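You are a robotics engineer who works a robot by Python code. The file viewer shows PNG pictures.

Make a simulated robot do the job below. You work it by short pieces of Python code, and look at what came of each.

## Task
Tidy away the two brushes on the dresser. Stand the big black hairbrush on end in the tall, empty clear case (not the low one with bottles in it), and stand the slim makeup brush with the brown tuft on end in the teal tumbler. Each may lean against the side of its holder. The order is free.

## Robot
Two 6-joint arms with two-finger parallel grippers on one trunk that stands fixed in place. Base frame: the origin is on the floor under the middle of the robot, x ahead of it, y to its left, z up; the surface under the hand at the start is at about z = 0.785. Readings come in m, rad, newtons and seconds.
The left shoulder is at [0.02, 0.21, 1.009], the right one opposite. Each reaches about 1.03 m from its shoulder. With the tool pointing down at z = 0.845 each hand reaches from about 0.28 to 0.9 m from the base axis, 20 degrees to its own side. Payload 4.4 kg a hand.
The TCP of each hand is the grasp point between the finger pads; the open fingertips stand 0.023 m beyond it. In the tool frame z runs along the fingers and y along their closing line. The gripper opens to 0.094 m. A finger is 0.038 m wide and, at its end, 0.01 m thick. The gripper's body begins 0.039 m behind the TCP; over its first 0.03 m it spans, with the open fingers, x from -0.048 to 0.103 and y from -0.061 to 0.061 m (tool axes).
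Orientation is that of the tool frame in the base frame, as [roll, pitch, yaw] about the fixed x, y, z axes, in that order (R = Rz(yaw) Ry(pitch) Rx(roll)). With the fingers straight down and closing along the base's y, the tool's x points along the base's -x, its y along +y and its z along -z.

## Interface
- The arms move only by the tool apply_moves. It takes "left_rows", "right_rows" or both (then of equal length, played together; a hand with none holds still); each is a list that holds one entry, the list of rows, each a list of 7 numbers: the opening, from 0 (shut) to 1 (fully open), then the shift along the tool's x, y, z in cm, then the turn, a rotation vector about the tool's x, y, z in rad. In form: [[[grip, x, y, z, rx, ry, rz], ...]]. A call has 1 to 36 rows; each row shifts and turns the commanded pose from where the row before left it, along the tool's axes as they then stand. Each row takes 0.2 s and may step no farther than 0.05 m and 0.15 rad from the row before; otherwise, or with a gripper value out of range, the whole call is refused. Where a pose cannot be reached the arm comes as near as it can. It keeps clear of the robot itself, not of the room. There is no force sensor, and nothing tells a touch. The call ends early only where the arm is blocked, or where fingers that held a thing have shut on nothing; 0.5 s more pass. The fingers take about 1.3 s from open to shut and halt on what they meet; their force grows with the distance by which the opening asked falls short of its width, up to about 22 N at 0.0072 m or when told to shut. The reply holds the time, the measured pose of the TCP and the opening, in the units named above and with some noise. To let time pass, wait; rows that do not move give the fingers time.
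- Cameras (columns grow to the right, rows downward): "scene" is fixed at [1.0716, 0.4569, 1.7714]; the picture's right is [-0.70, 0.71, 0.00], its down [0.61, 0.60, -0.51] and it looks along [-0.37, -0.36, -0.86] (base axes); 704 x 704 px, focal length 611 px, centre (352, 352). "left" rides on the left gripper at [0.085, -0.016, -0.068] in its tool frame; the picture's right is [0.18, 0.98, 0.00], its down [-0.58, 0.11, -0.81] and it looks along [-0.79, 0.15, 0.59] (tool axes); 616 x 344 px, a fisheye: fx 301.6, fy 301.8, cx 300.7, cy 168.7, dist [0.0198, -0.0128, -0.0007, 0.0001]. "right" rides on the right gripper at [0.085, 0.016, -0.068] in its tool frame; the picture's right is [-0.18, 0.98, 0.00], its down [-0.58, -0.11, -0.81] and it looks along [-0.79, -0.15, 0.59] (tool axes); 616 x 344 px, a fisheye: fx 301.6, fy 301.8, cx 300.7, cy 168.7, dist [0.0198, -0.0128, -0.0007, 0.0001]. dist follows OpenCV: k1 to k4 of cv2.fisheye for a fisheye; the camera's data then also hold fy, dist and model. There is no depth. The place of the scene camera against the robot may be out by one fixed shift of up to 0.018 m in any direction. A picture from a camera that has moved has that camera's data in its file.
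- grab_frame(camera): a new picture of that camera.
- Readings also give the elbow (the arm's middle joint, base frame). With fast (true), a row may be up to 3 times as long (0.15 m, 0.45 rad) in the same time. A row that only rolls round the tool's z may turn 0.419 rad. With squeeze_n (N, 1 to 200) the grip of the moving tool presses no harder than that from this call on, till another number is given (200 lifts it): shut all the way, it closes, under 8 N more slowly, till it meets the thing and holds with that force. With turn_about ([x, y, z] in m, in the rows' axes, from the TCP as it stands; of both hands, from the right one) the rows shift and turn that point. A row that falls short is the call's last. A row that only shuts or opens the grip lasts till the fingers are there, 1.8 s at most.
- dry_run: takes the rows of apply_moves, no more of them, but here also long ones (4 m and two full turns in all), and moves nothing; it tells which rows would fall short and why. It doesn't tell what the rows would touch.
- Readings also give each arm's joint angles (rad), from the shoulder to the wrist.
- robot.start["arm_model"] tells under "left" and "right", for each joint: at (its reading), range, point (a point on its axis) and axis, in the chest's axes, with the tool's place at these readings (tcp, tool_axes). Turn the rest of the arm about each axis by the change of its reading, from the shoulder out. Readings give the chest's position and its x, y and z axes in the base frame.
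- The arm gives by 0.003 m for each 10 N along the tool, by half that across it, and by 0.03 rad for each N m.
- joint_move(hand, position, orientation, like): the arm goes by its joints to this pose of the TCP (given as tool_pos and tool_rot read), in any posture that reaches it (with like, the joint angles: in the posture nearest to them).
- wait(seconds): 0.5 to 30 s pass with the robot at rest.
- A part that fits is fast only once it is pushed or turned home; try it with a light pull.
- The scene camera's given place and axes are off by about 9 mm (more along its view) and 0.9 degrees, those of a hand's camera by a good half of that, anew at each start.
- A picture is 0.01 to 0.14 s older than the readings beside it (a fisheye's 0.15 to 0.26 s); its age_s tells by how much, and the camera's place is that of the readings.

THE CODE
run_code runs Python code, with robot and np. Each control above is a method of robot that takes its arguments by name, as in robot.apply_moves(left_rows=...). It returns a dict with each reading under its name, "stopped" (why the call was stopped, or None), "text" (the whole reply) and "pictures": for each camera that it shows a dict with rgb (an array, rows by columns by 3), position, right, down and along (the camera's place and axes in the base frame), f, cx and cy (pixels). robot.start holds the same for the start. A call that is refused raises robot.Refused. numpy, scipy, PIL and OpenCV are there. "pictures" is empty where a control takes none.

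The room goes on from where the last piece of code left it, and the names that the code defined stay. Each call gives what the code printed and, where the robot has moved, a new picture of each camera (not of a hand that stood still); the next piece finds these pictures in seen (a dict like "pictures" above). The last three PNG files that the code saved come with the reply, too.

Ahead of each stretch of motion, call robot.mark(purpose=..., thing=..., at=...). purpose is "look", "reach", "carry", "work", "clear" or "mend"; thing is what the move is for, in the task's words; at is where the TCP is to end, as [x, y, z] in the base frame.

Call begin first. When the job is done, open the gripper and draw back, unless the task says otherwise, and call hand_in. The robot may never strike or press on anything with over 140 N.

Request:
begin()

```text
The code runs in /workdir/runs/start0.
t: 0.0
left_tool_pos: [0.4928, 0.1964, 1.2062]
left_tool_rot: [-3.141, 0.0, 3.142]
left_grip_width: 0.094
left_joint angles: [-0.426, 0.188, 0.0, 1.834, -0.332, 1.285, 0.546]
left_elbow: [0.1355, 0.3159, 1.4523]
right_tool_pos: [0.6398, -0.2226, 1.1534]
right_tool_rot: [-3.141, -0.001, 3.141]
right_grip_width: 0.094
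right_joint angles: [-0.262, 0.494, 0.0, 1.478, -0.353, 1.281, 0.382]
right_elbow: [0.2676, -0.2801, 1.399]
chest position: [-0.0005, 0.0006, 1.0088]
chest axes: [[1.0, 0.0, 0.0], [0.0, 1.0, 0.0], [0.0, 0.0, 1.0]]
at 0 s; pictures: scene, right, left
```

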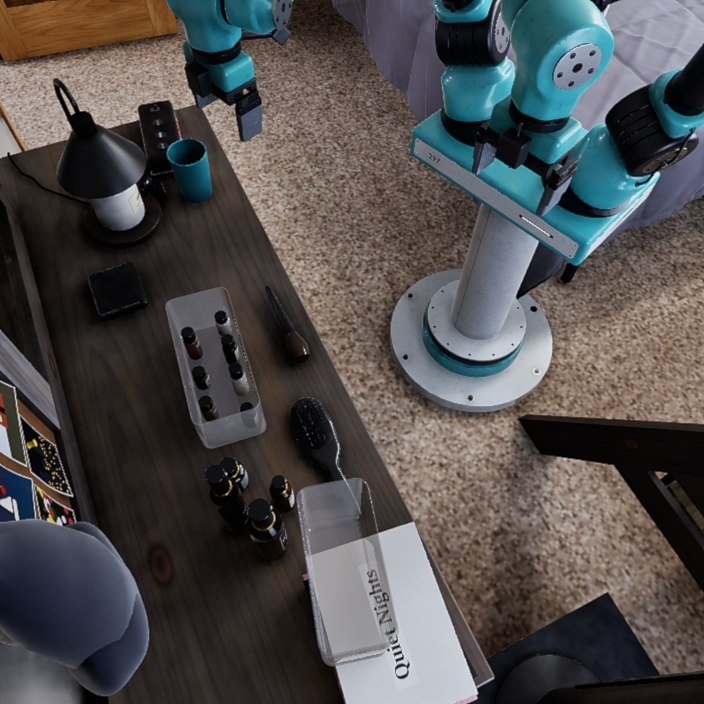

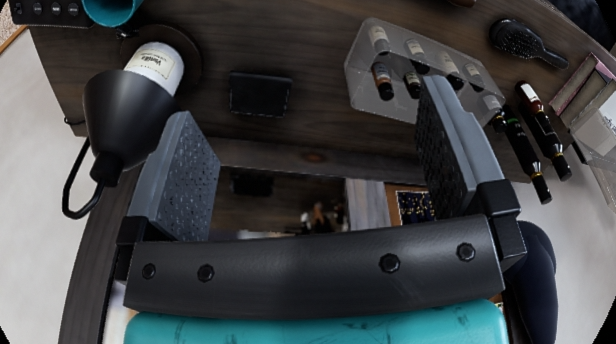

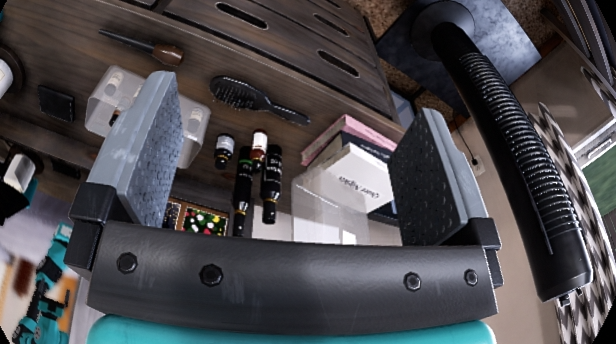

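```python
from PIL import Image
import cv2, os
print(os.getcwd(), os.listdir('.'))
S=robot.start
print(S.keys())
for k,p in S['pictures'].items():
    print(k,{a:(b if a!='rgb' else b.shape) for a,b in p.items()})
print(S['arm_model'])
def crop(p,box,s,name,gamma=1.0):
    im=p['rgb'] if isinstance(p,dict) else p
    x0,y0,x1,y1=box
    a=im[y0:y1,x0:x1].astype(float)/255
    a=(a**gamma*255).astype(np.uint8)
    a=cv2.resize(a,None,fx=s,fy=s,interpolation=cv2.INTER_CUBIC)
    Image.fromarray(a).save(name)
P0=S['pictures']
crop(P0['scene'],(220,260,440,520),4,'a.png',0.6)
crop(P0['scene'],(260,440,520,704),4,'b.png',0.8)
crop(P0['scene'],(40,60,300,320),4,'c.png',0.7)
```

```text
/workdir/runs/start0 ['now.json', '.link', '.new', '.mark', '.shown', 'printed.txt', 'pics']
dict_keys(['stopped', 'text', 't', 'left_tool_pos', 'left_tool_rot', 'left_grip_width', 'left_joint angles', 'left_elbow', 'right_tool_pos', 'right_tool_rot', 'right_grip_width', 'right_joint angles', 'right_elbow', 'chest position', 'chest axes', 'pictures', 'arm_model'])
scene {'position': array([1.0716, 0.4569, 1.7714]), 'right': array([-0.7006,  0.7136,  0.    ]), 'down': array([ 0.6127,  0.6015, -0.5127]), 'along': array([-0.3658, -0.3592, -0.8586]), 'f': 611.0, 'cx': 352.0, 'cy': 352.0, 'age_s': 0.049, 'rgb': (704, 704, 3)}
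right {'position': array([ 0.5548, -0.208 ,  1.2225]), 'right': array([0.1842, 0.9829, 0.0014]), 'down': array([ 0.5833, -0.1105,  0.8048]), 'along': array([ 0.7911, -0.1475, -0.5936]), 'f': 301.6, 'cx': 300.7, 'cy': 168.7, 'fy': 301.8, 'dist': array([ 0.0198, -0.0128, -0.0007,  0.0001]), 'model': 'fisheye', 'age_s': 0.248, 'rgb': (344, 616, 3)}
left {'position': array([0.4069, 0.18  , 1.2732]), 'right': array([-1.837e-01,  9.830e-01, -5.000e-04]), 'down': array([0.5825, 0.1092, 0.8055]), 'along': array([ 0.7919,  0.1476, -0.5926]), 'f': 301.6, 'cx': 300.7, 'cy': 168.7, 'fy': 301.8, 'dist': array([ 0.0198, -0.0128, -0.0007,  0.0001]), 'model': 'fisheye', 'age_s': 0.205, 'rgb': (344, 616, 3)}
{'left': {'at': [-0.42656, 0.18832, 0.0, 1.83347, -0.33126, 1.28474, 0.54716], 'range': [[-2.25147, 2.25147], [-1.46608, 2.05949], [0.0, 0.0], [0.03491, 2.56563], [-2.86234, 2.86234], [-2.00713, 2.00713], [-3.00197, 3.00197]], 'point': [[0.02, 0.1484, -0.1677], [0.02, 0.2096, 0.0], [0.0439, 0.2467, 0.1332], [0.1364, 0.3148, 0.4424], [0.2497, 0.2613, 0.4462], [0.4929, 0.1959, 0.3752], [0.4929, 0.1959, 0.3052]], 'axis': [[0.0, 0.3429, 0.9394], [0.4138, 0.8552, -0.3122], [0.0, 0.0, 0.0], [0.4138, 0.8552, -0.3122], [-0.8194, 0.4993, 0.2818], [0.5203, 0.854, -0.0002], [-0.0003, 0.0004, 1.0]], 'slides': [False, False, False, False, False, False, False], 'tcp': [0.4929, 0.1958, 0.1982], 'tool_axes': [[-1.0, 0.0001, -0.0003], [0.0001, 1.0, -0.0004], [0.0003, -0.0004, -1.0]]}, 'right': {'at': [-0.26232, 0.49463, 0.0, 1.4776, -0.35273, 1.28142, 0.3831], 'range': [[-2.25147, 2.25147], [-1.46608, 2.05949], [0.0, 0.0], [0.03491, 2.56563], [-2.86234, 2.86234], [-2.00713, 2.00713], [-3.00197, 3.00197]], 'point': [[0.02, -0.1484, -0.1677], [0.02, -0.2096, 0.0], [0.0843, -0.2357, 0.1219], [0.2692, -0.2812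, 0.3913], [0.3901, -0.2478, 0.3944], [0.6404, -0.2231, 0.3225], [0.6404, -0.2231, 0.2525]], 'axis': [[0.0, 0.3429, -0.9394], [-0.2593, 0.9072, 0.3312], [0.0, 0.0, 0.0], [-0.2593, 0.9072, 0.3312], [0.889, 0.3582, -0.2852], [-0.3737, 0.9275, 0.0], [0.0001, 0.0001, -1.0]], 'slides': [False, False, False, False, False, False, False], 'tcp': [0.6404, -0.2231, 0.1455], 'tool_axes': [[-1.0, 0.0, -0.0001], [0.0, 1.0, 0.0001], [0.0001, 0.0001, -1.0]]}}
at 0 s; pictures: a.png, b.png, c.png
```

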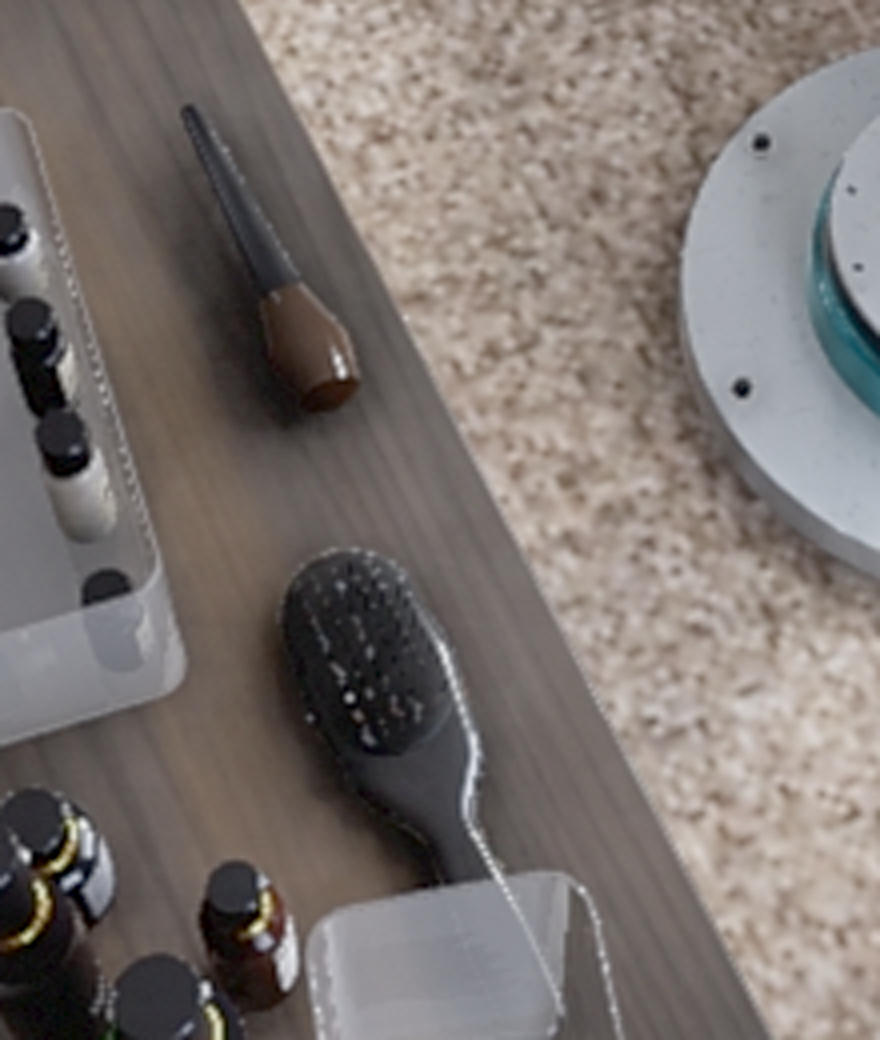

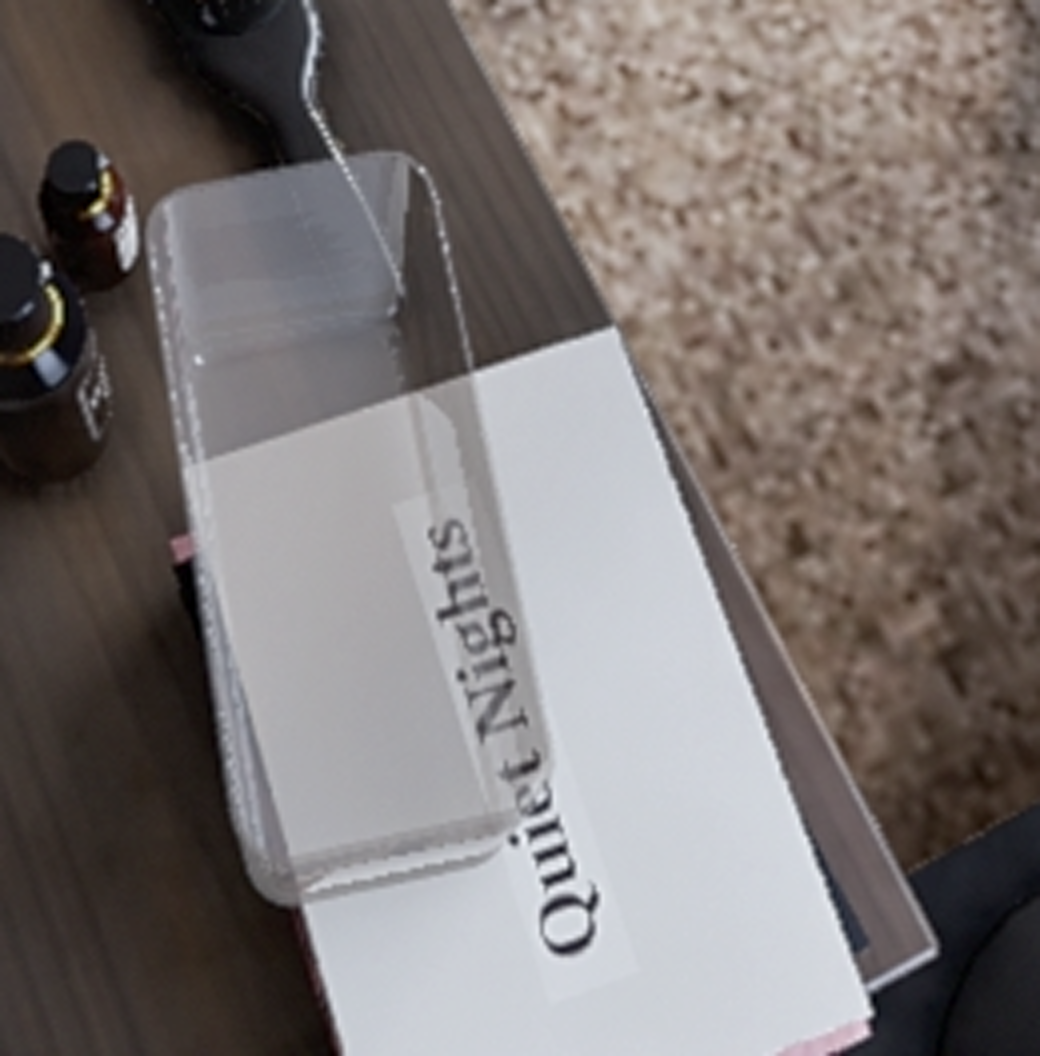

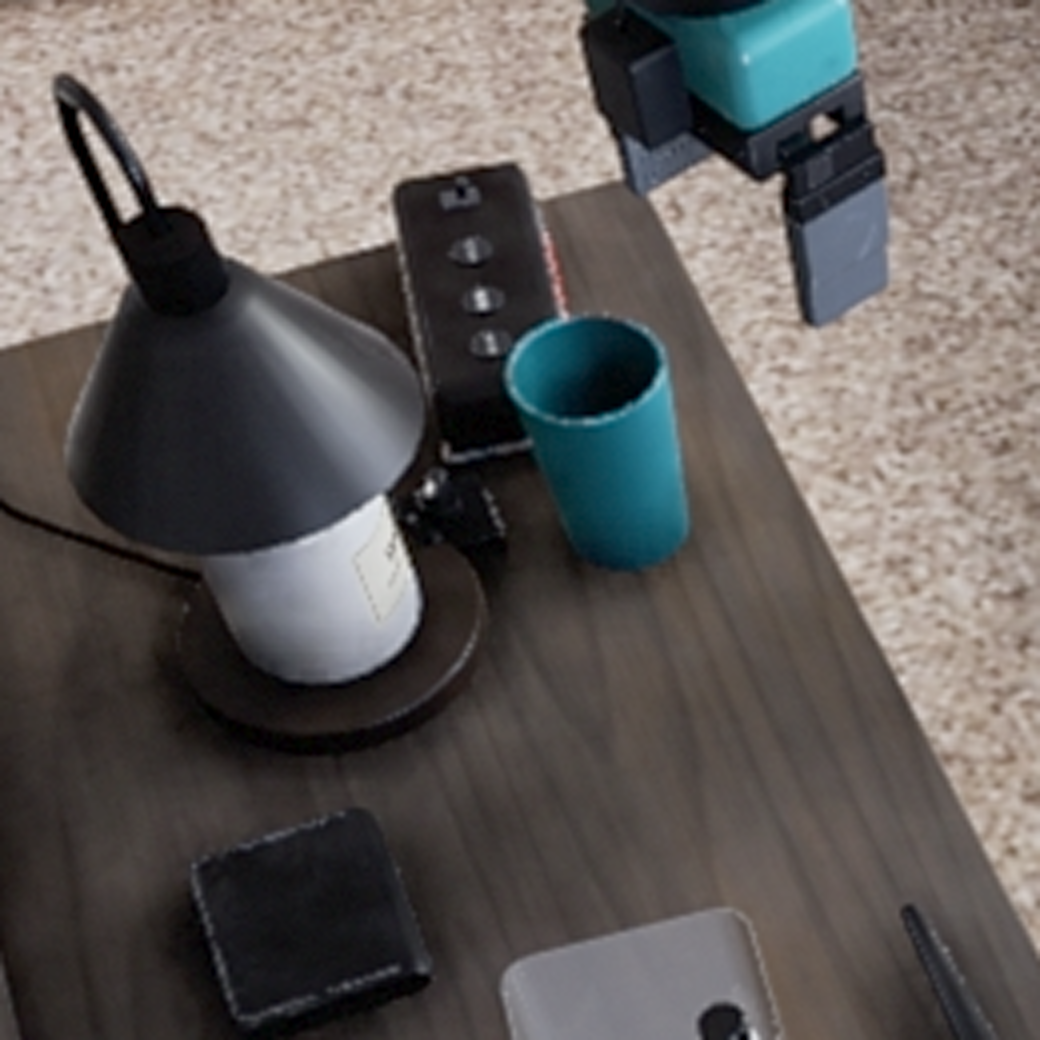

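```python
def ray(p,u,v):
    if p.get('model')=='fisheye':
        K=np.array([[p['f'],0,p['cx']],[0,p['fy'],p['cy']],[0,0,1.]])
        xd=(u-p['cx'])/p['f']; yd=(v-p['cy'])/p['fy']
        td=np.hypot(xd,yd); th=td; k=p['dist']
        for _ in range(30):
            th=td/(1+k[0]*th**2+k[1]*th**4+k[2]*th**6+k[3]*th**8)
        d=np.array([np.sin(th)*xd/max(td,1e-9),np.sin(th)*yd/max(td,1e-9),np.cos(th)])
    else:
        d=np.array([(u-p['cx'])/p['f'],(v-p['cy'])/p['f'],1.])
    d=d[0]*np.array(p['right'])+d[1]*np.array(p['down'])+d[2]*np.array(p['along'])
    return np.array(p['position']),d/np.linalg.norm(d)
def proj(p,X):
    X=np.atleast_2d(X)-p['position']
    x=X@p['right'];y=X@p['down'];z=X@p['along']
    if p.get('model')=='fisheye':
        r=np.hypot(x,y); th=np.arctan2(r,z);k=p['dist']
        td=th*(1+k[0]*th**2+k[1]*th**4+k[2]*th**6+k[3]*th**8)
        return np.c_[p['cx']+p['f']*td*x/r,p['cy']+p['fy']*td*y/r]
    return np.c_[p['cx']+p['f']*x/z,p['cy']+p['f']*y/z]
def onz(p,u,v,z):
    o,d=ray(p,u,v); return o+d*(z-o[2])/d[2]
def tri(*obs):
    A=np.zeros((3,3));b=np.zeros(3);rs=[]
    for p,u,v in obs:
        o,d=ray(p,u,v);M=np.eye(3)-np.outer(d,d);A+=M;b+=M@o;rs.append((o,M))
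    X=np.linalg.solve(A,b)
    return X,[round(float(np.linalg.norm(M@(X-o))),4) for o,M in rs]
np.set_printoptions(precision=4,suppress=True)
crop(P0['left'],(80,0,340,180),5,'a.png',0.6)
crop(P0['left'],(260,90,440,260),6,'b.png',1.0)
crop(P0['right'],(420,0,616,230),5,'c.png',0.7)
```

```text
at 0 s; pictures: a.png, b.png, c.png
```

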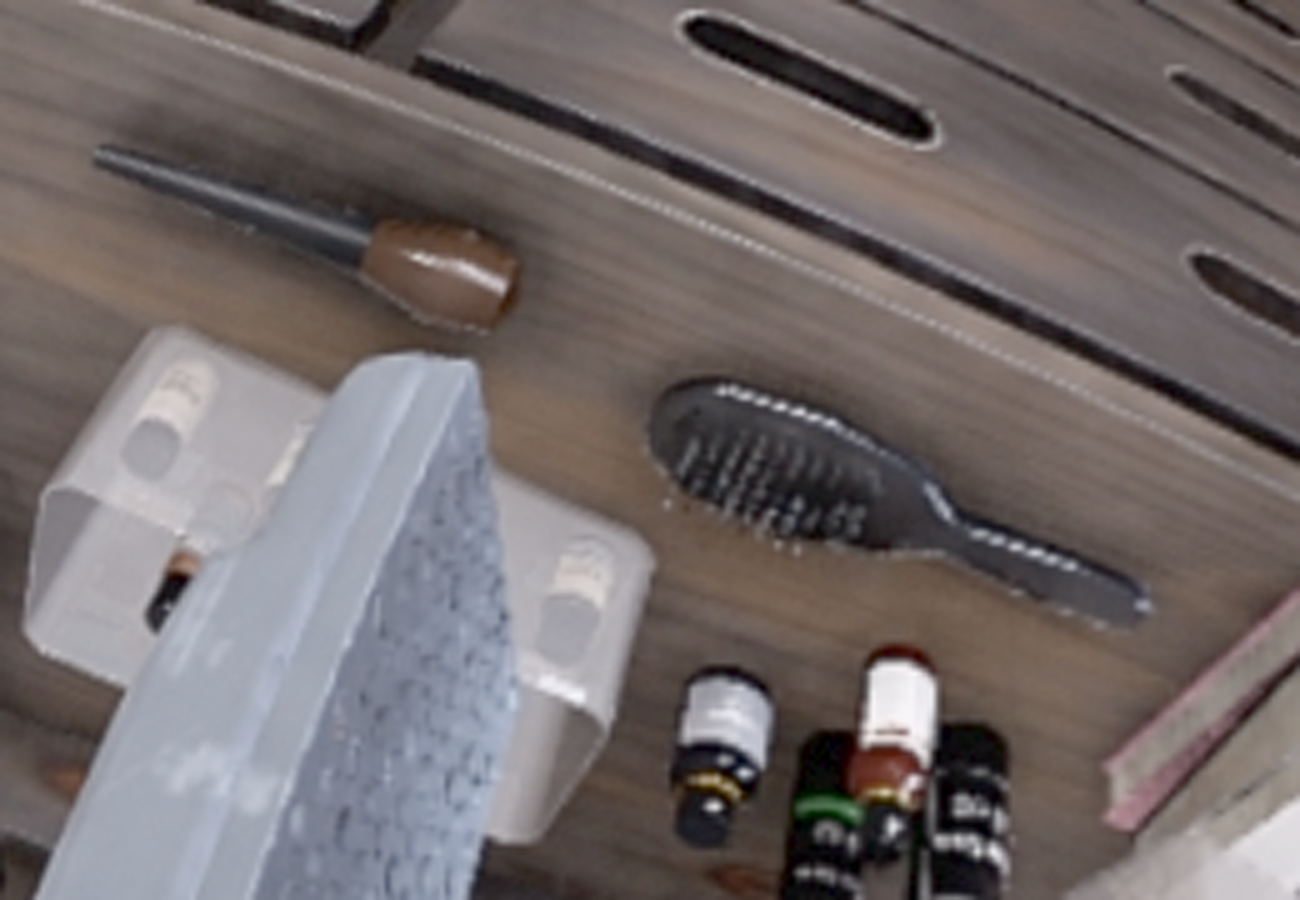

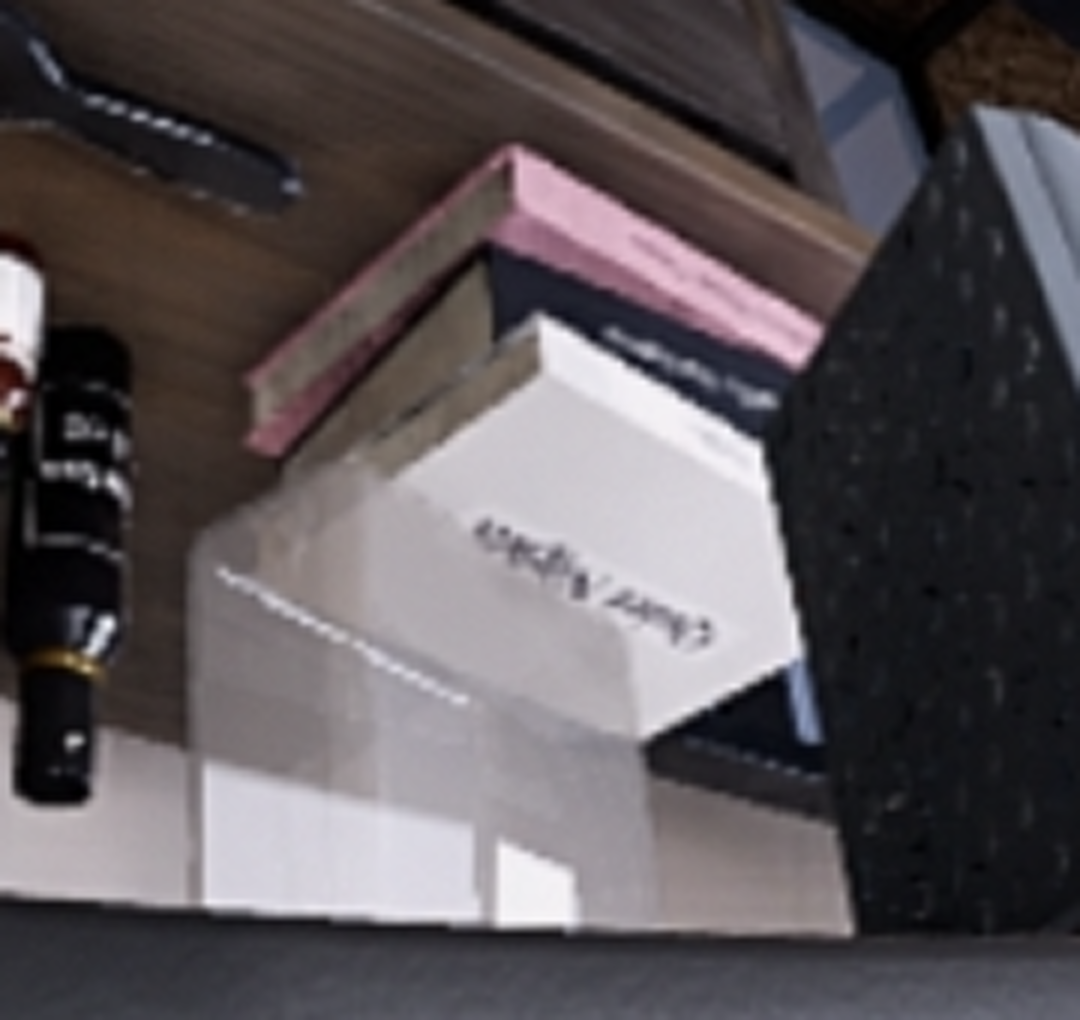

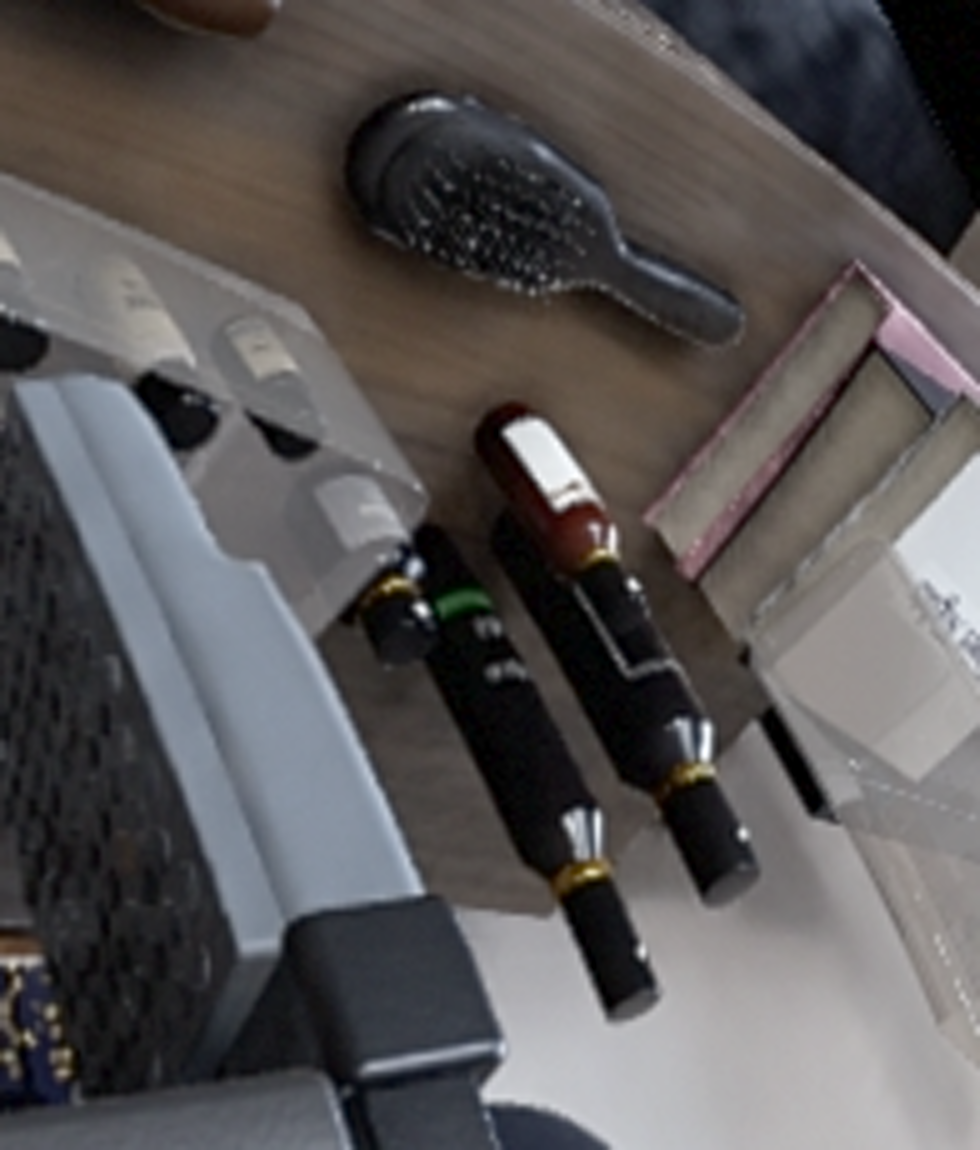

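```python
sc,L0,R0=P0['scene'],P0['left'],P0['right']
print('mk tip',tri((sc,267,287),(L0,99.4,31)))
print('mk junction',tri((sc,290.2,333.7),(L0,154,49.4)))
print('mk end',tri((sc,302.7,358.7),(L0,182.4,58.4)))
print('book corner',tri((sc,413.75,521.5),(L0,350.8,152.3)))
print('hb handle end',tri((R0,567.6,66.4),(L0,309.6,121.6)))
print('hb neck',tri((R0,420+615/5,265/5),(L0,80+955/5,537/5),(sc,220+450/4,260+840/4)))
print('hb head end',tri((R0,420+365/5,125/5),(L0,80+652/5,410/5),(sc,220+325/4,260+552/4)))
print('red cap',tri((sc,278,481.2),(L0,256.8,170),(R0,544.4,123)))
print('pink corner',tri((R0,420+856/5,262/5),(L0,260+512/6,90+146/6)))
print('pink corner2',tri((R0,549,104),(L0,301.2,153)))
print('big cap',tri((R0,420+730/5,885/5),(L0,269,221),(sc,259.5,509)))
print('big cap2',tri((R0,420+634/5,1005/5),(sc,215,474)))
for z in (0.785,):
    for n,(u,v) in dict(tumb_base=(40+628/4,60+525/4),corner=(40+645/4,60+178/4),edge=(413,521),lampbase=(40+335/4,60+635/4)).items():
        print(n,onz(sc,u,v,z))
for z in (0.87,0.89,0.9,0.91,0.92): print(z,onz(sc,40+587/4,60+370/4,z))
crop(P0['right'],(0,0,220,230),5,'a.png',0.7)
crop(P0['scene'],(285,465,415,675),6,'b.png',1.0)
crop(P0['left'],(0,0,616,344),2.5,'c.png',0.7)
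```

```text
mk tip (array([ 0.6746, -0.1594,  0.8092]), [0.0075, 0.0075])
mk junction (array([ 0.7151, -0.0469,  0.8093]), [0.0079, 0.0079])
mk end (array([0.7341, 0.0079, 0.8066]), [0.0081, 0.0081])
book corner (array([0.8374, 0.3562, 0.8987]), [0.0044, 0.0044])
hb handle end (array([0.8664, 0.2856, 0.8021]), [0.0033, 0.0033])
hb neck (array([0.839 , 0.1946, 0.8042]), [0.0052, 0.0046, 0.0081])
hb head end (array([0.7857, 0.0645, 0.8057]), [0.0051, 0.0056, 0.01])
red cap (array([0.9316, 0.1777, 0.8997]), [0.0084, 0.0054, 0.0035])
pink corner (array([0.8345, 0.3591, 0.7936]), [0.0012, 0.0012])
pink corner2 (array([0.984 , 0.2888, 0.7942]), [0.0016, 0.0016])
big cap (array([0.9877, 0.2159, 0.9883]), [0.0031, 0.0039, 0.0067])
big cap2 (array([1.0008, 0.1511, 1.0245]), [0.0056, 0.0056])
tumb_base [ 0.5956 -0.4951  0.785 ]
corner [ 0.4031 -0.7235  0.785 ]
edge [0.8091 0.337  0.785 ]
lampbase [ 0.7576 -0.5429  0.785 ]
0.87 [ 0.5808 -0.5194  0.87  ]
0.89 [ 0.5917 -0.4977  0.89  ]
0.9 [ 0.5971 -0.4869  0.9   ]
0.91 [ 0.6025 -0.476   0.91  ]
0.92 [ 0.608  -0.4652  0.92  ]
at 0 s; pictures: a.png, b.png, c.png
```

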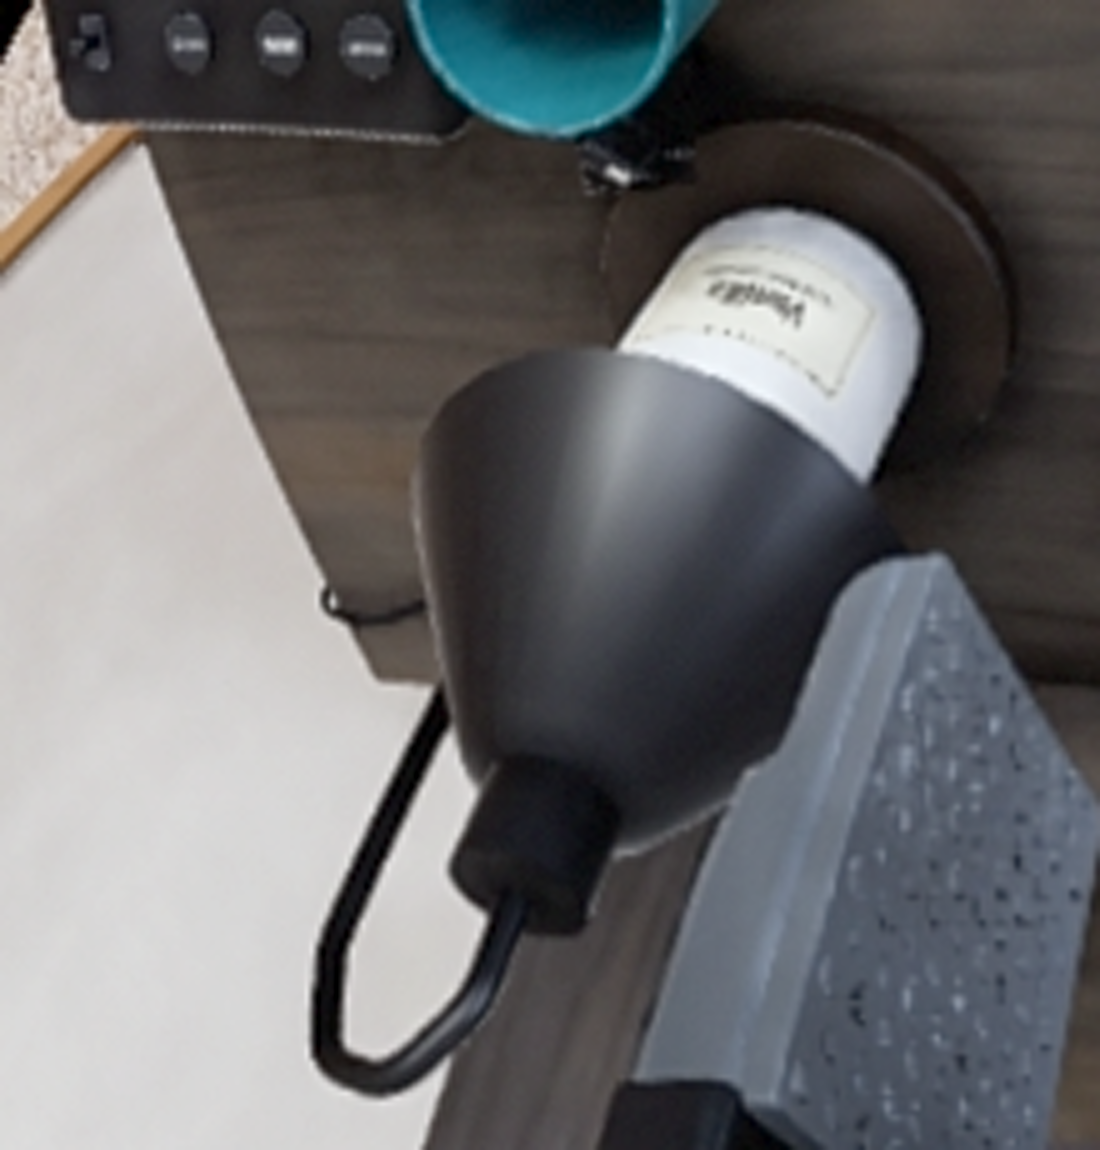

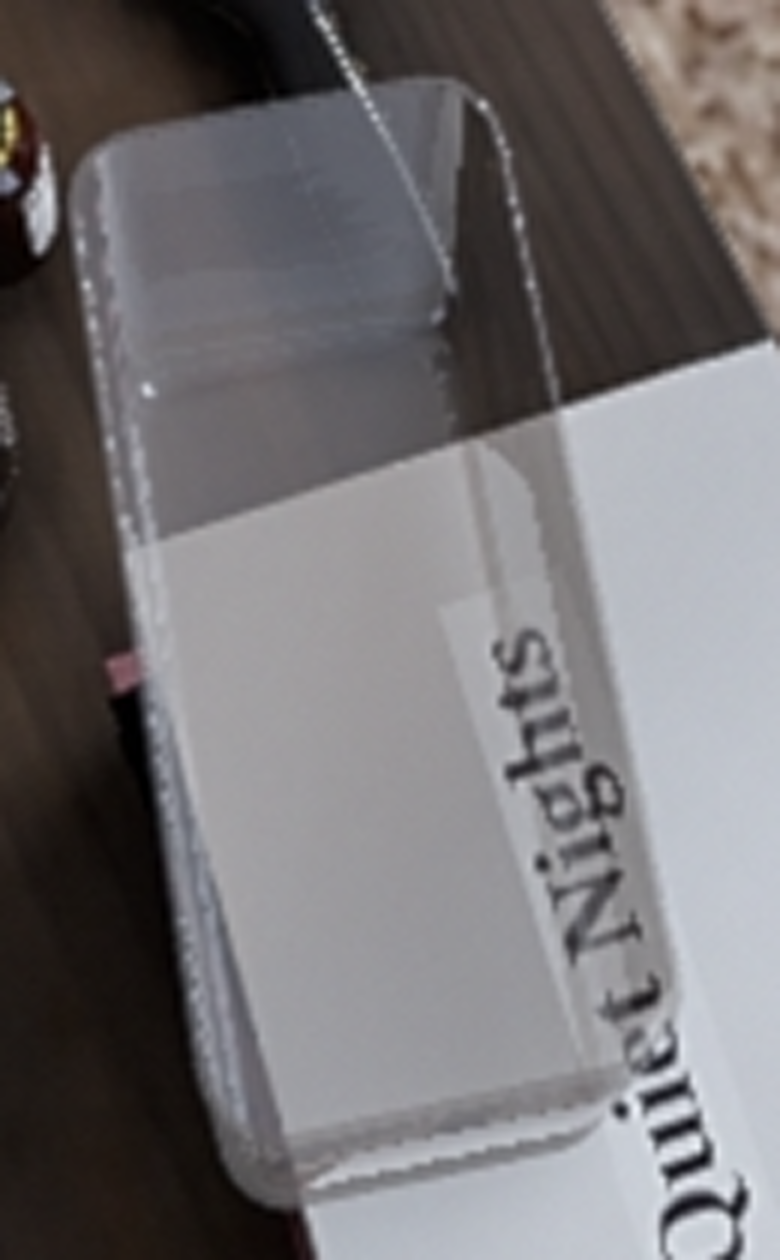

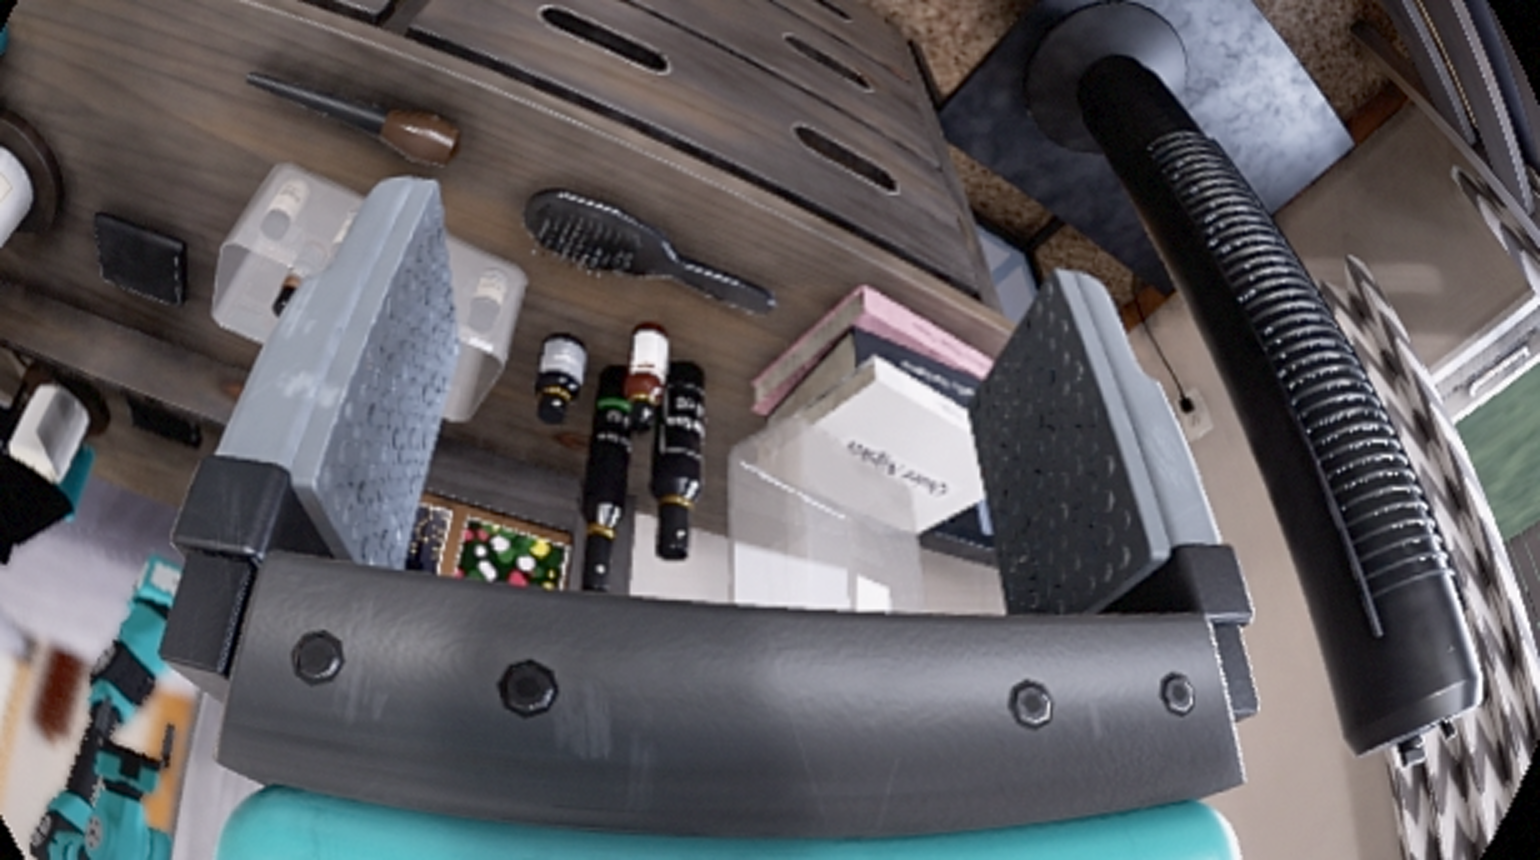

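```python
def grab(cam,n=6):
    ims=[]
    for i in range(n):
        r=robot.grab_frame(camera=cam); p=r['pictures'][cam]; ims.append(p['rgb'].astype(float))
    p=dict(p); p['rgb']=np.mean(ims,0).round().astype(np.uint8); p['r']={k:v for k,v in r.items() if k!='pictures'}
    return p
sc1=grab('scene');L1=grab('left');R1=grab('right')
print(sc1['r'])
print(L1['position'],R1['position'])
from scipy.spatial.transform import Rotation as Rot
def RM(rpy): return Rot.from_euler('xyz',rpy).as_matrix()
def view(p,box,s,name,gamma=1.0,pts=None,lines=None,grid=10):
    x0,y0,x1,y1=box
    a=p['rgb'][y0:y1,x0:x1].astype(float)/255
    a=(a**gamma*255).astype(np.uint8)
    a=np.ascontiguousarray(cv2.resize(a,None,fx=s,fy=s,interpolation=cv2.INTER_CUBIC))
    T=lambda uv:(int(round((uv[0]-x0+.5)*s-.5)),int(round((uv[1]-y0+.5)*s-.5)))
    if pts is not None:
        for uv in proj(p,np.array(pts)): cv2.circle(a,T(uv),3,(255,0,0),-1)
    for ln in (lines or []):
        ln=np.array(ln); q=np.concatenate([np.linspace(ln[i],ln[i+1],6) for i in range(len(ln)-1)])
        cv2.polylines(a,[np.array([T(uv) for uv in proj(p,q)])],False,(0,255,0),1,cv2.LINE_AA)
    Image.fromarray(a).save(name)
def fing(pos,rot,w=0.094):
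    R=RM(rot) if len(np.shape(rot))==1 else rot; out=[]
    for sg in(-1,1):
        out.append([np.array(pos)+R@np.array([x,sg*y,0.023]) for x,y in[(-.019,w/2),(.019,w/2),(.019,w/2+.01),(-.019,w/2+.01),(-.019,w/2)]])
    return out
def circ(c,r,n=40): 
    t=np.linspace(0,2*np.pi,n); return np.c_[c[0]+r*np.cos(t),c[1]+r*np.sin(t),c[2]+0*t]
fl=fing(S['left_tool_pos'],S['left_tool_rot']);fr=fing(S['right_tool_pos'],S['right_tool_rot'])
view(sc1,(170,40,280,150),9,'a.png',0.7,lines=fr)
view(sc1,(460,110,590,230),8,'b.png',0.7,lines=fl)
view(sc1,(380,250,570,430),5,'c.png',1,lines=[circ((0,0,0),.27),circ((0,0,0.03),.27)],pts=[(0,0,0)])
```

```text
{'stopped': None, 'text': 'taken', 'taken': ''}
[0.4069 0.18   1.2732] [ 0.5548 -0.208   1.2225]
at 0 s; pictures: a.png, b.png, c.png
```

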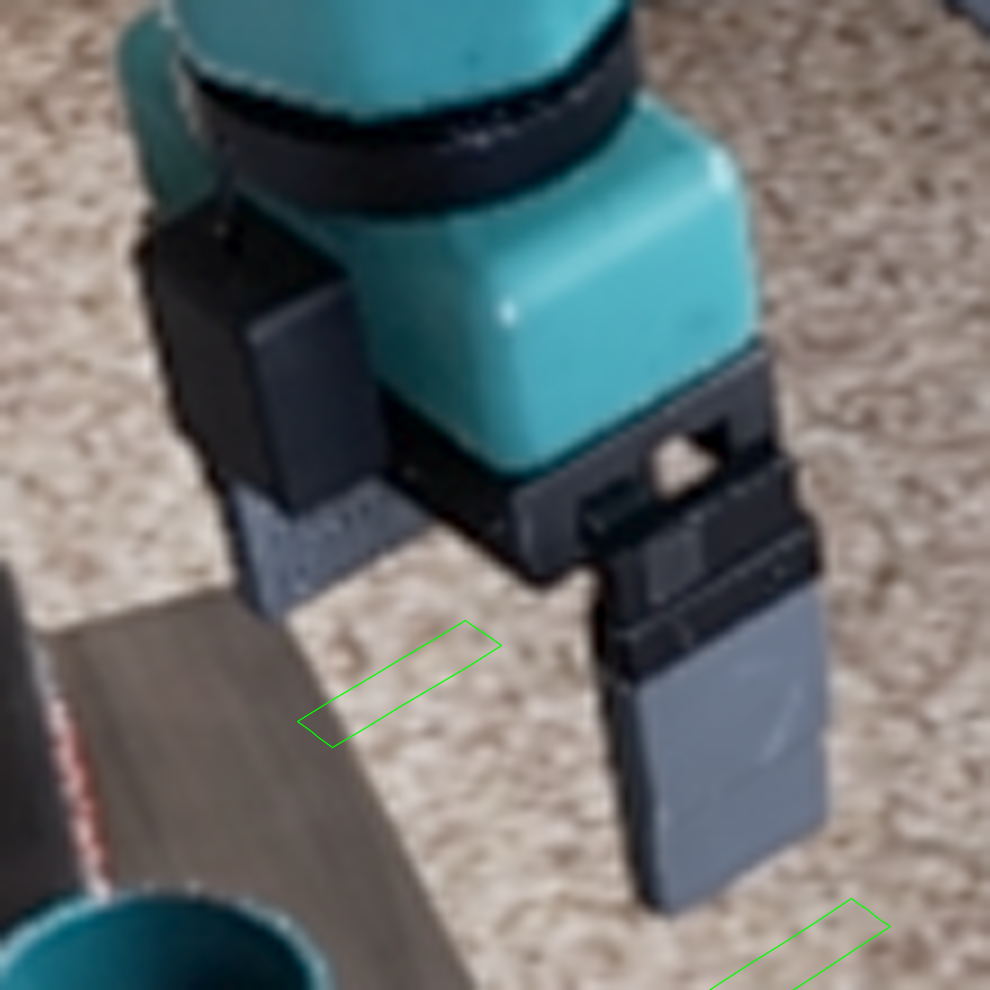

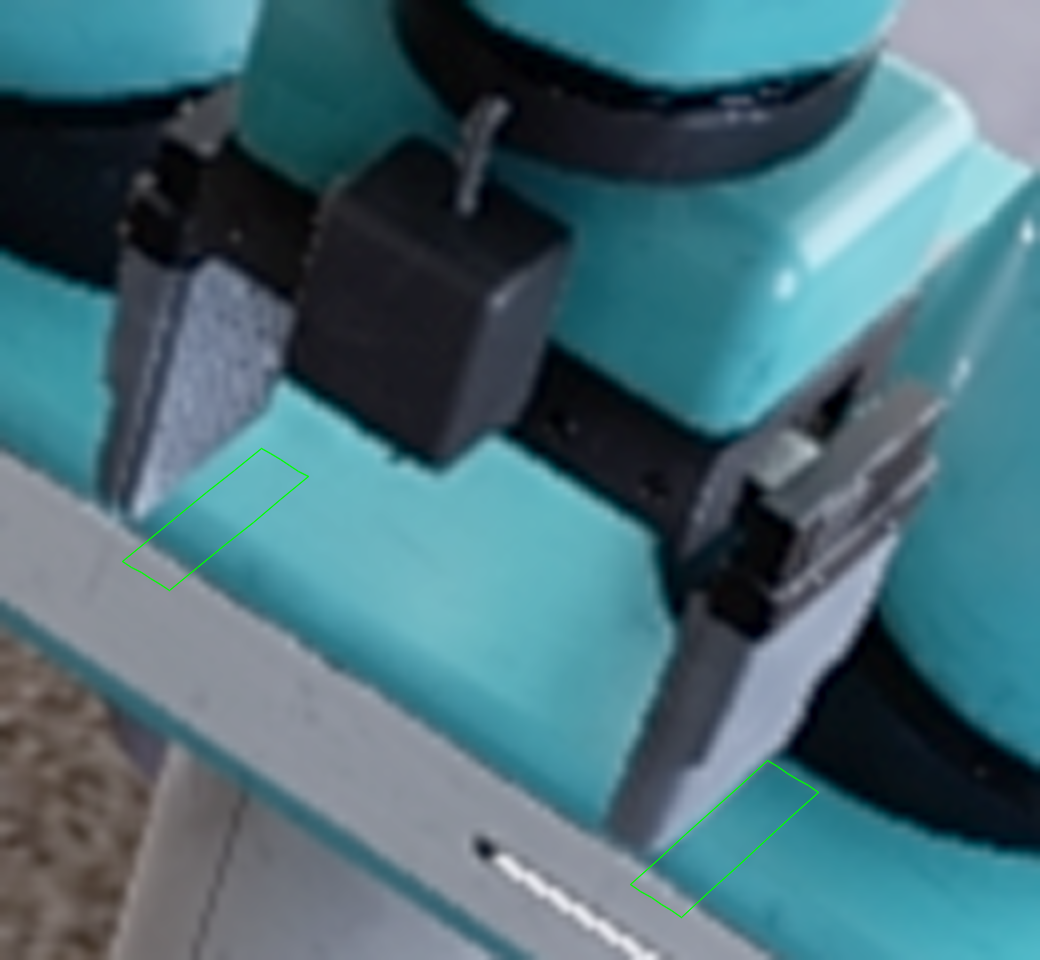

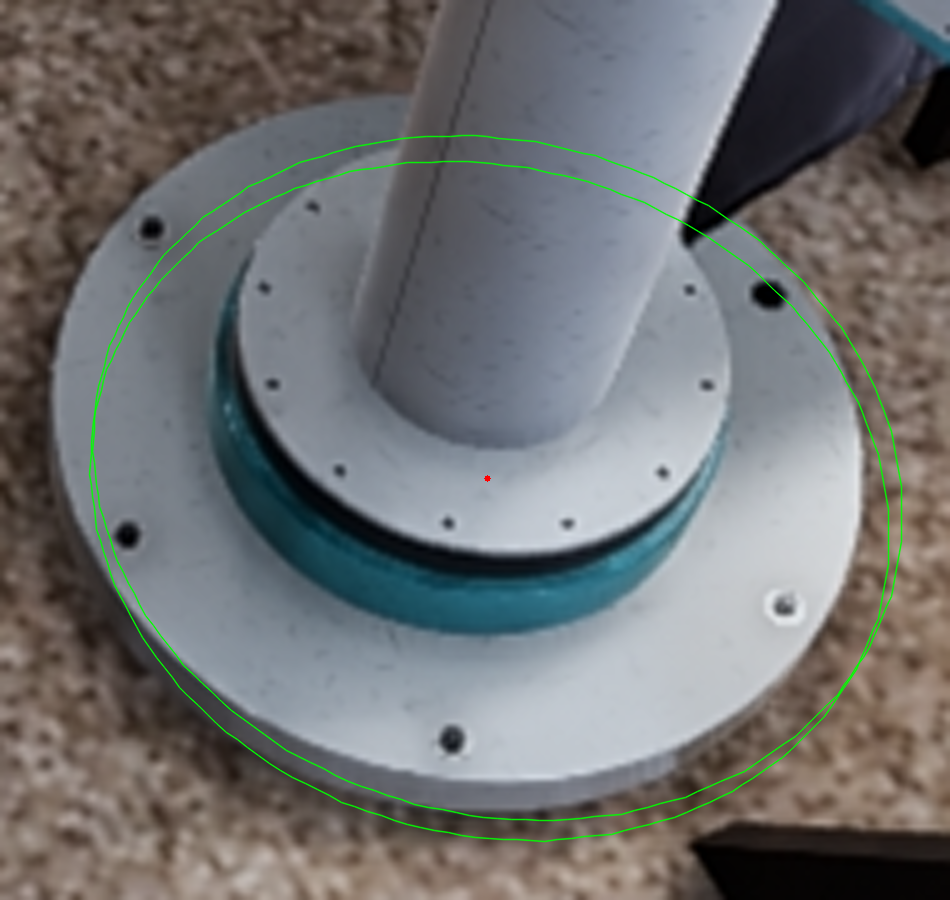

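```python
view(L1,(0,0,308,260),5,'a.png',0.6,lines=fl)
view(L1,(280,60,540,300),5,'b.png',0.6,lines=fl)
view(R1,(0,0,308,260),5,'c.png',0.6,lines=fr)
```

```text
at 0 s; pictures: a.png, b.png, c.png
```

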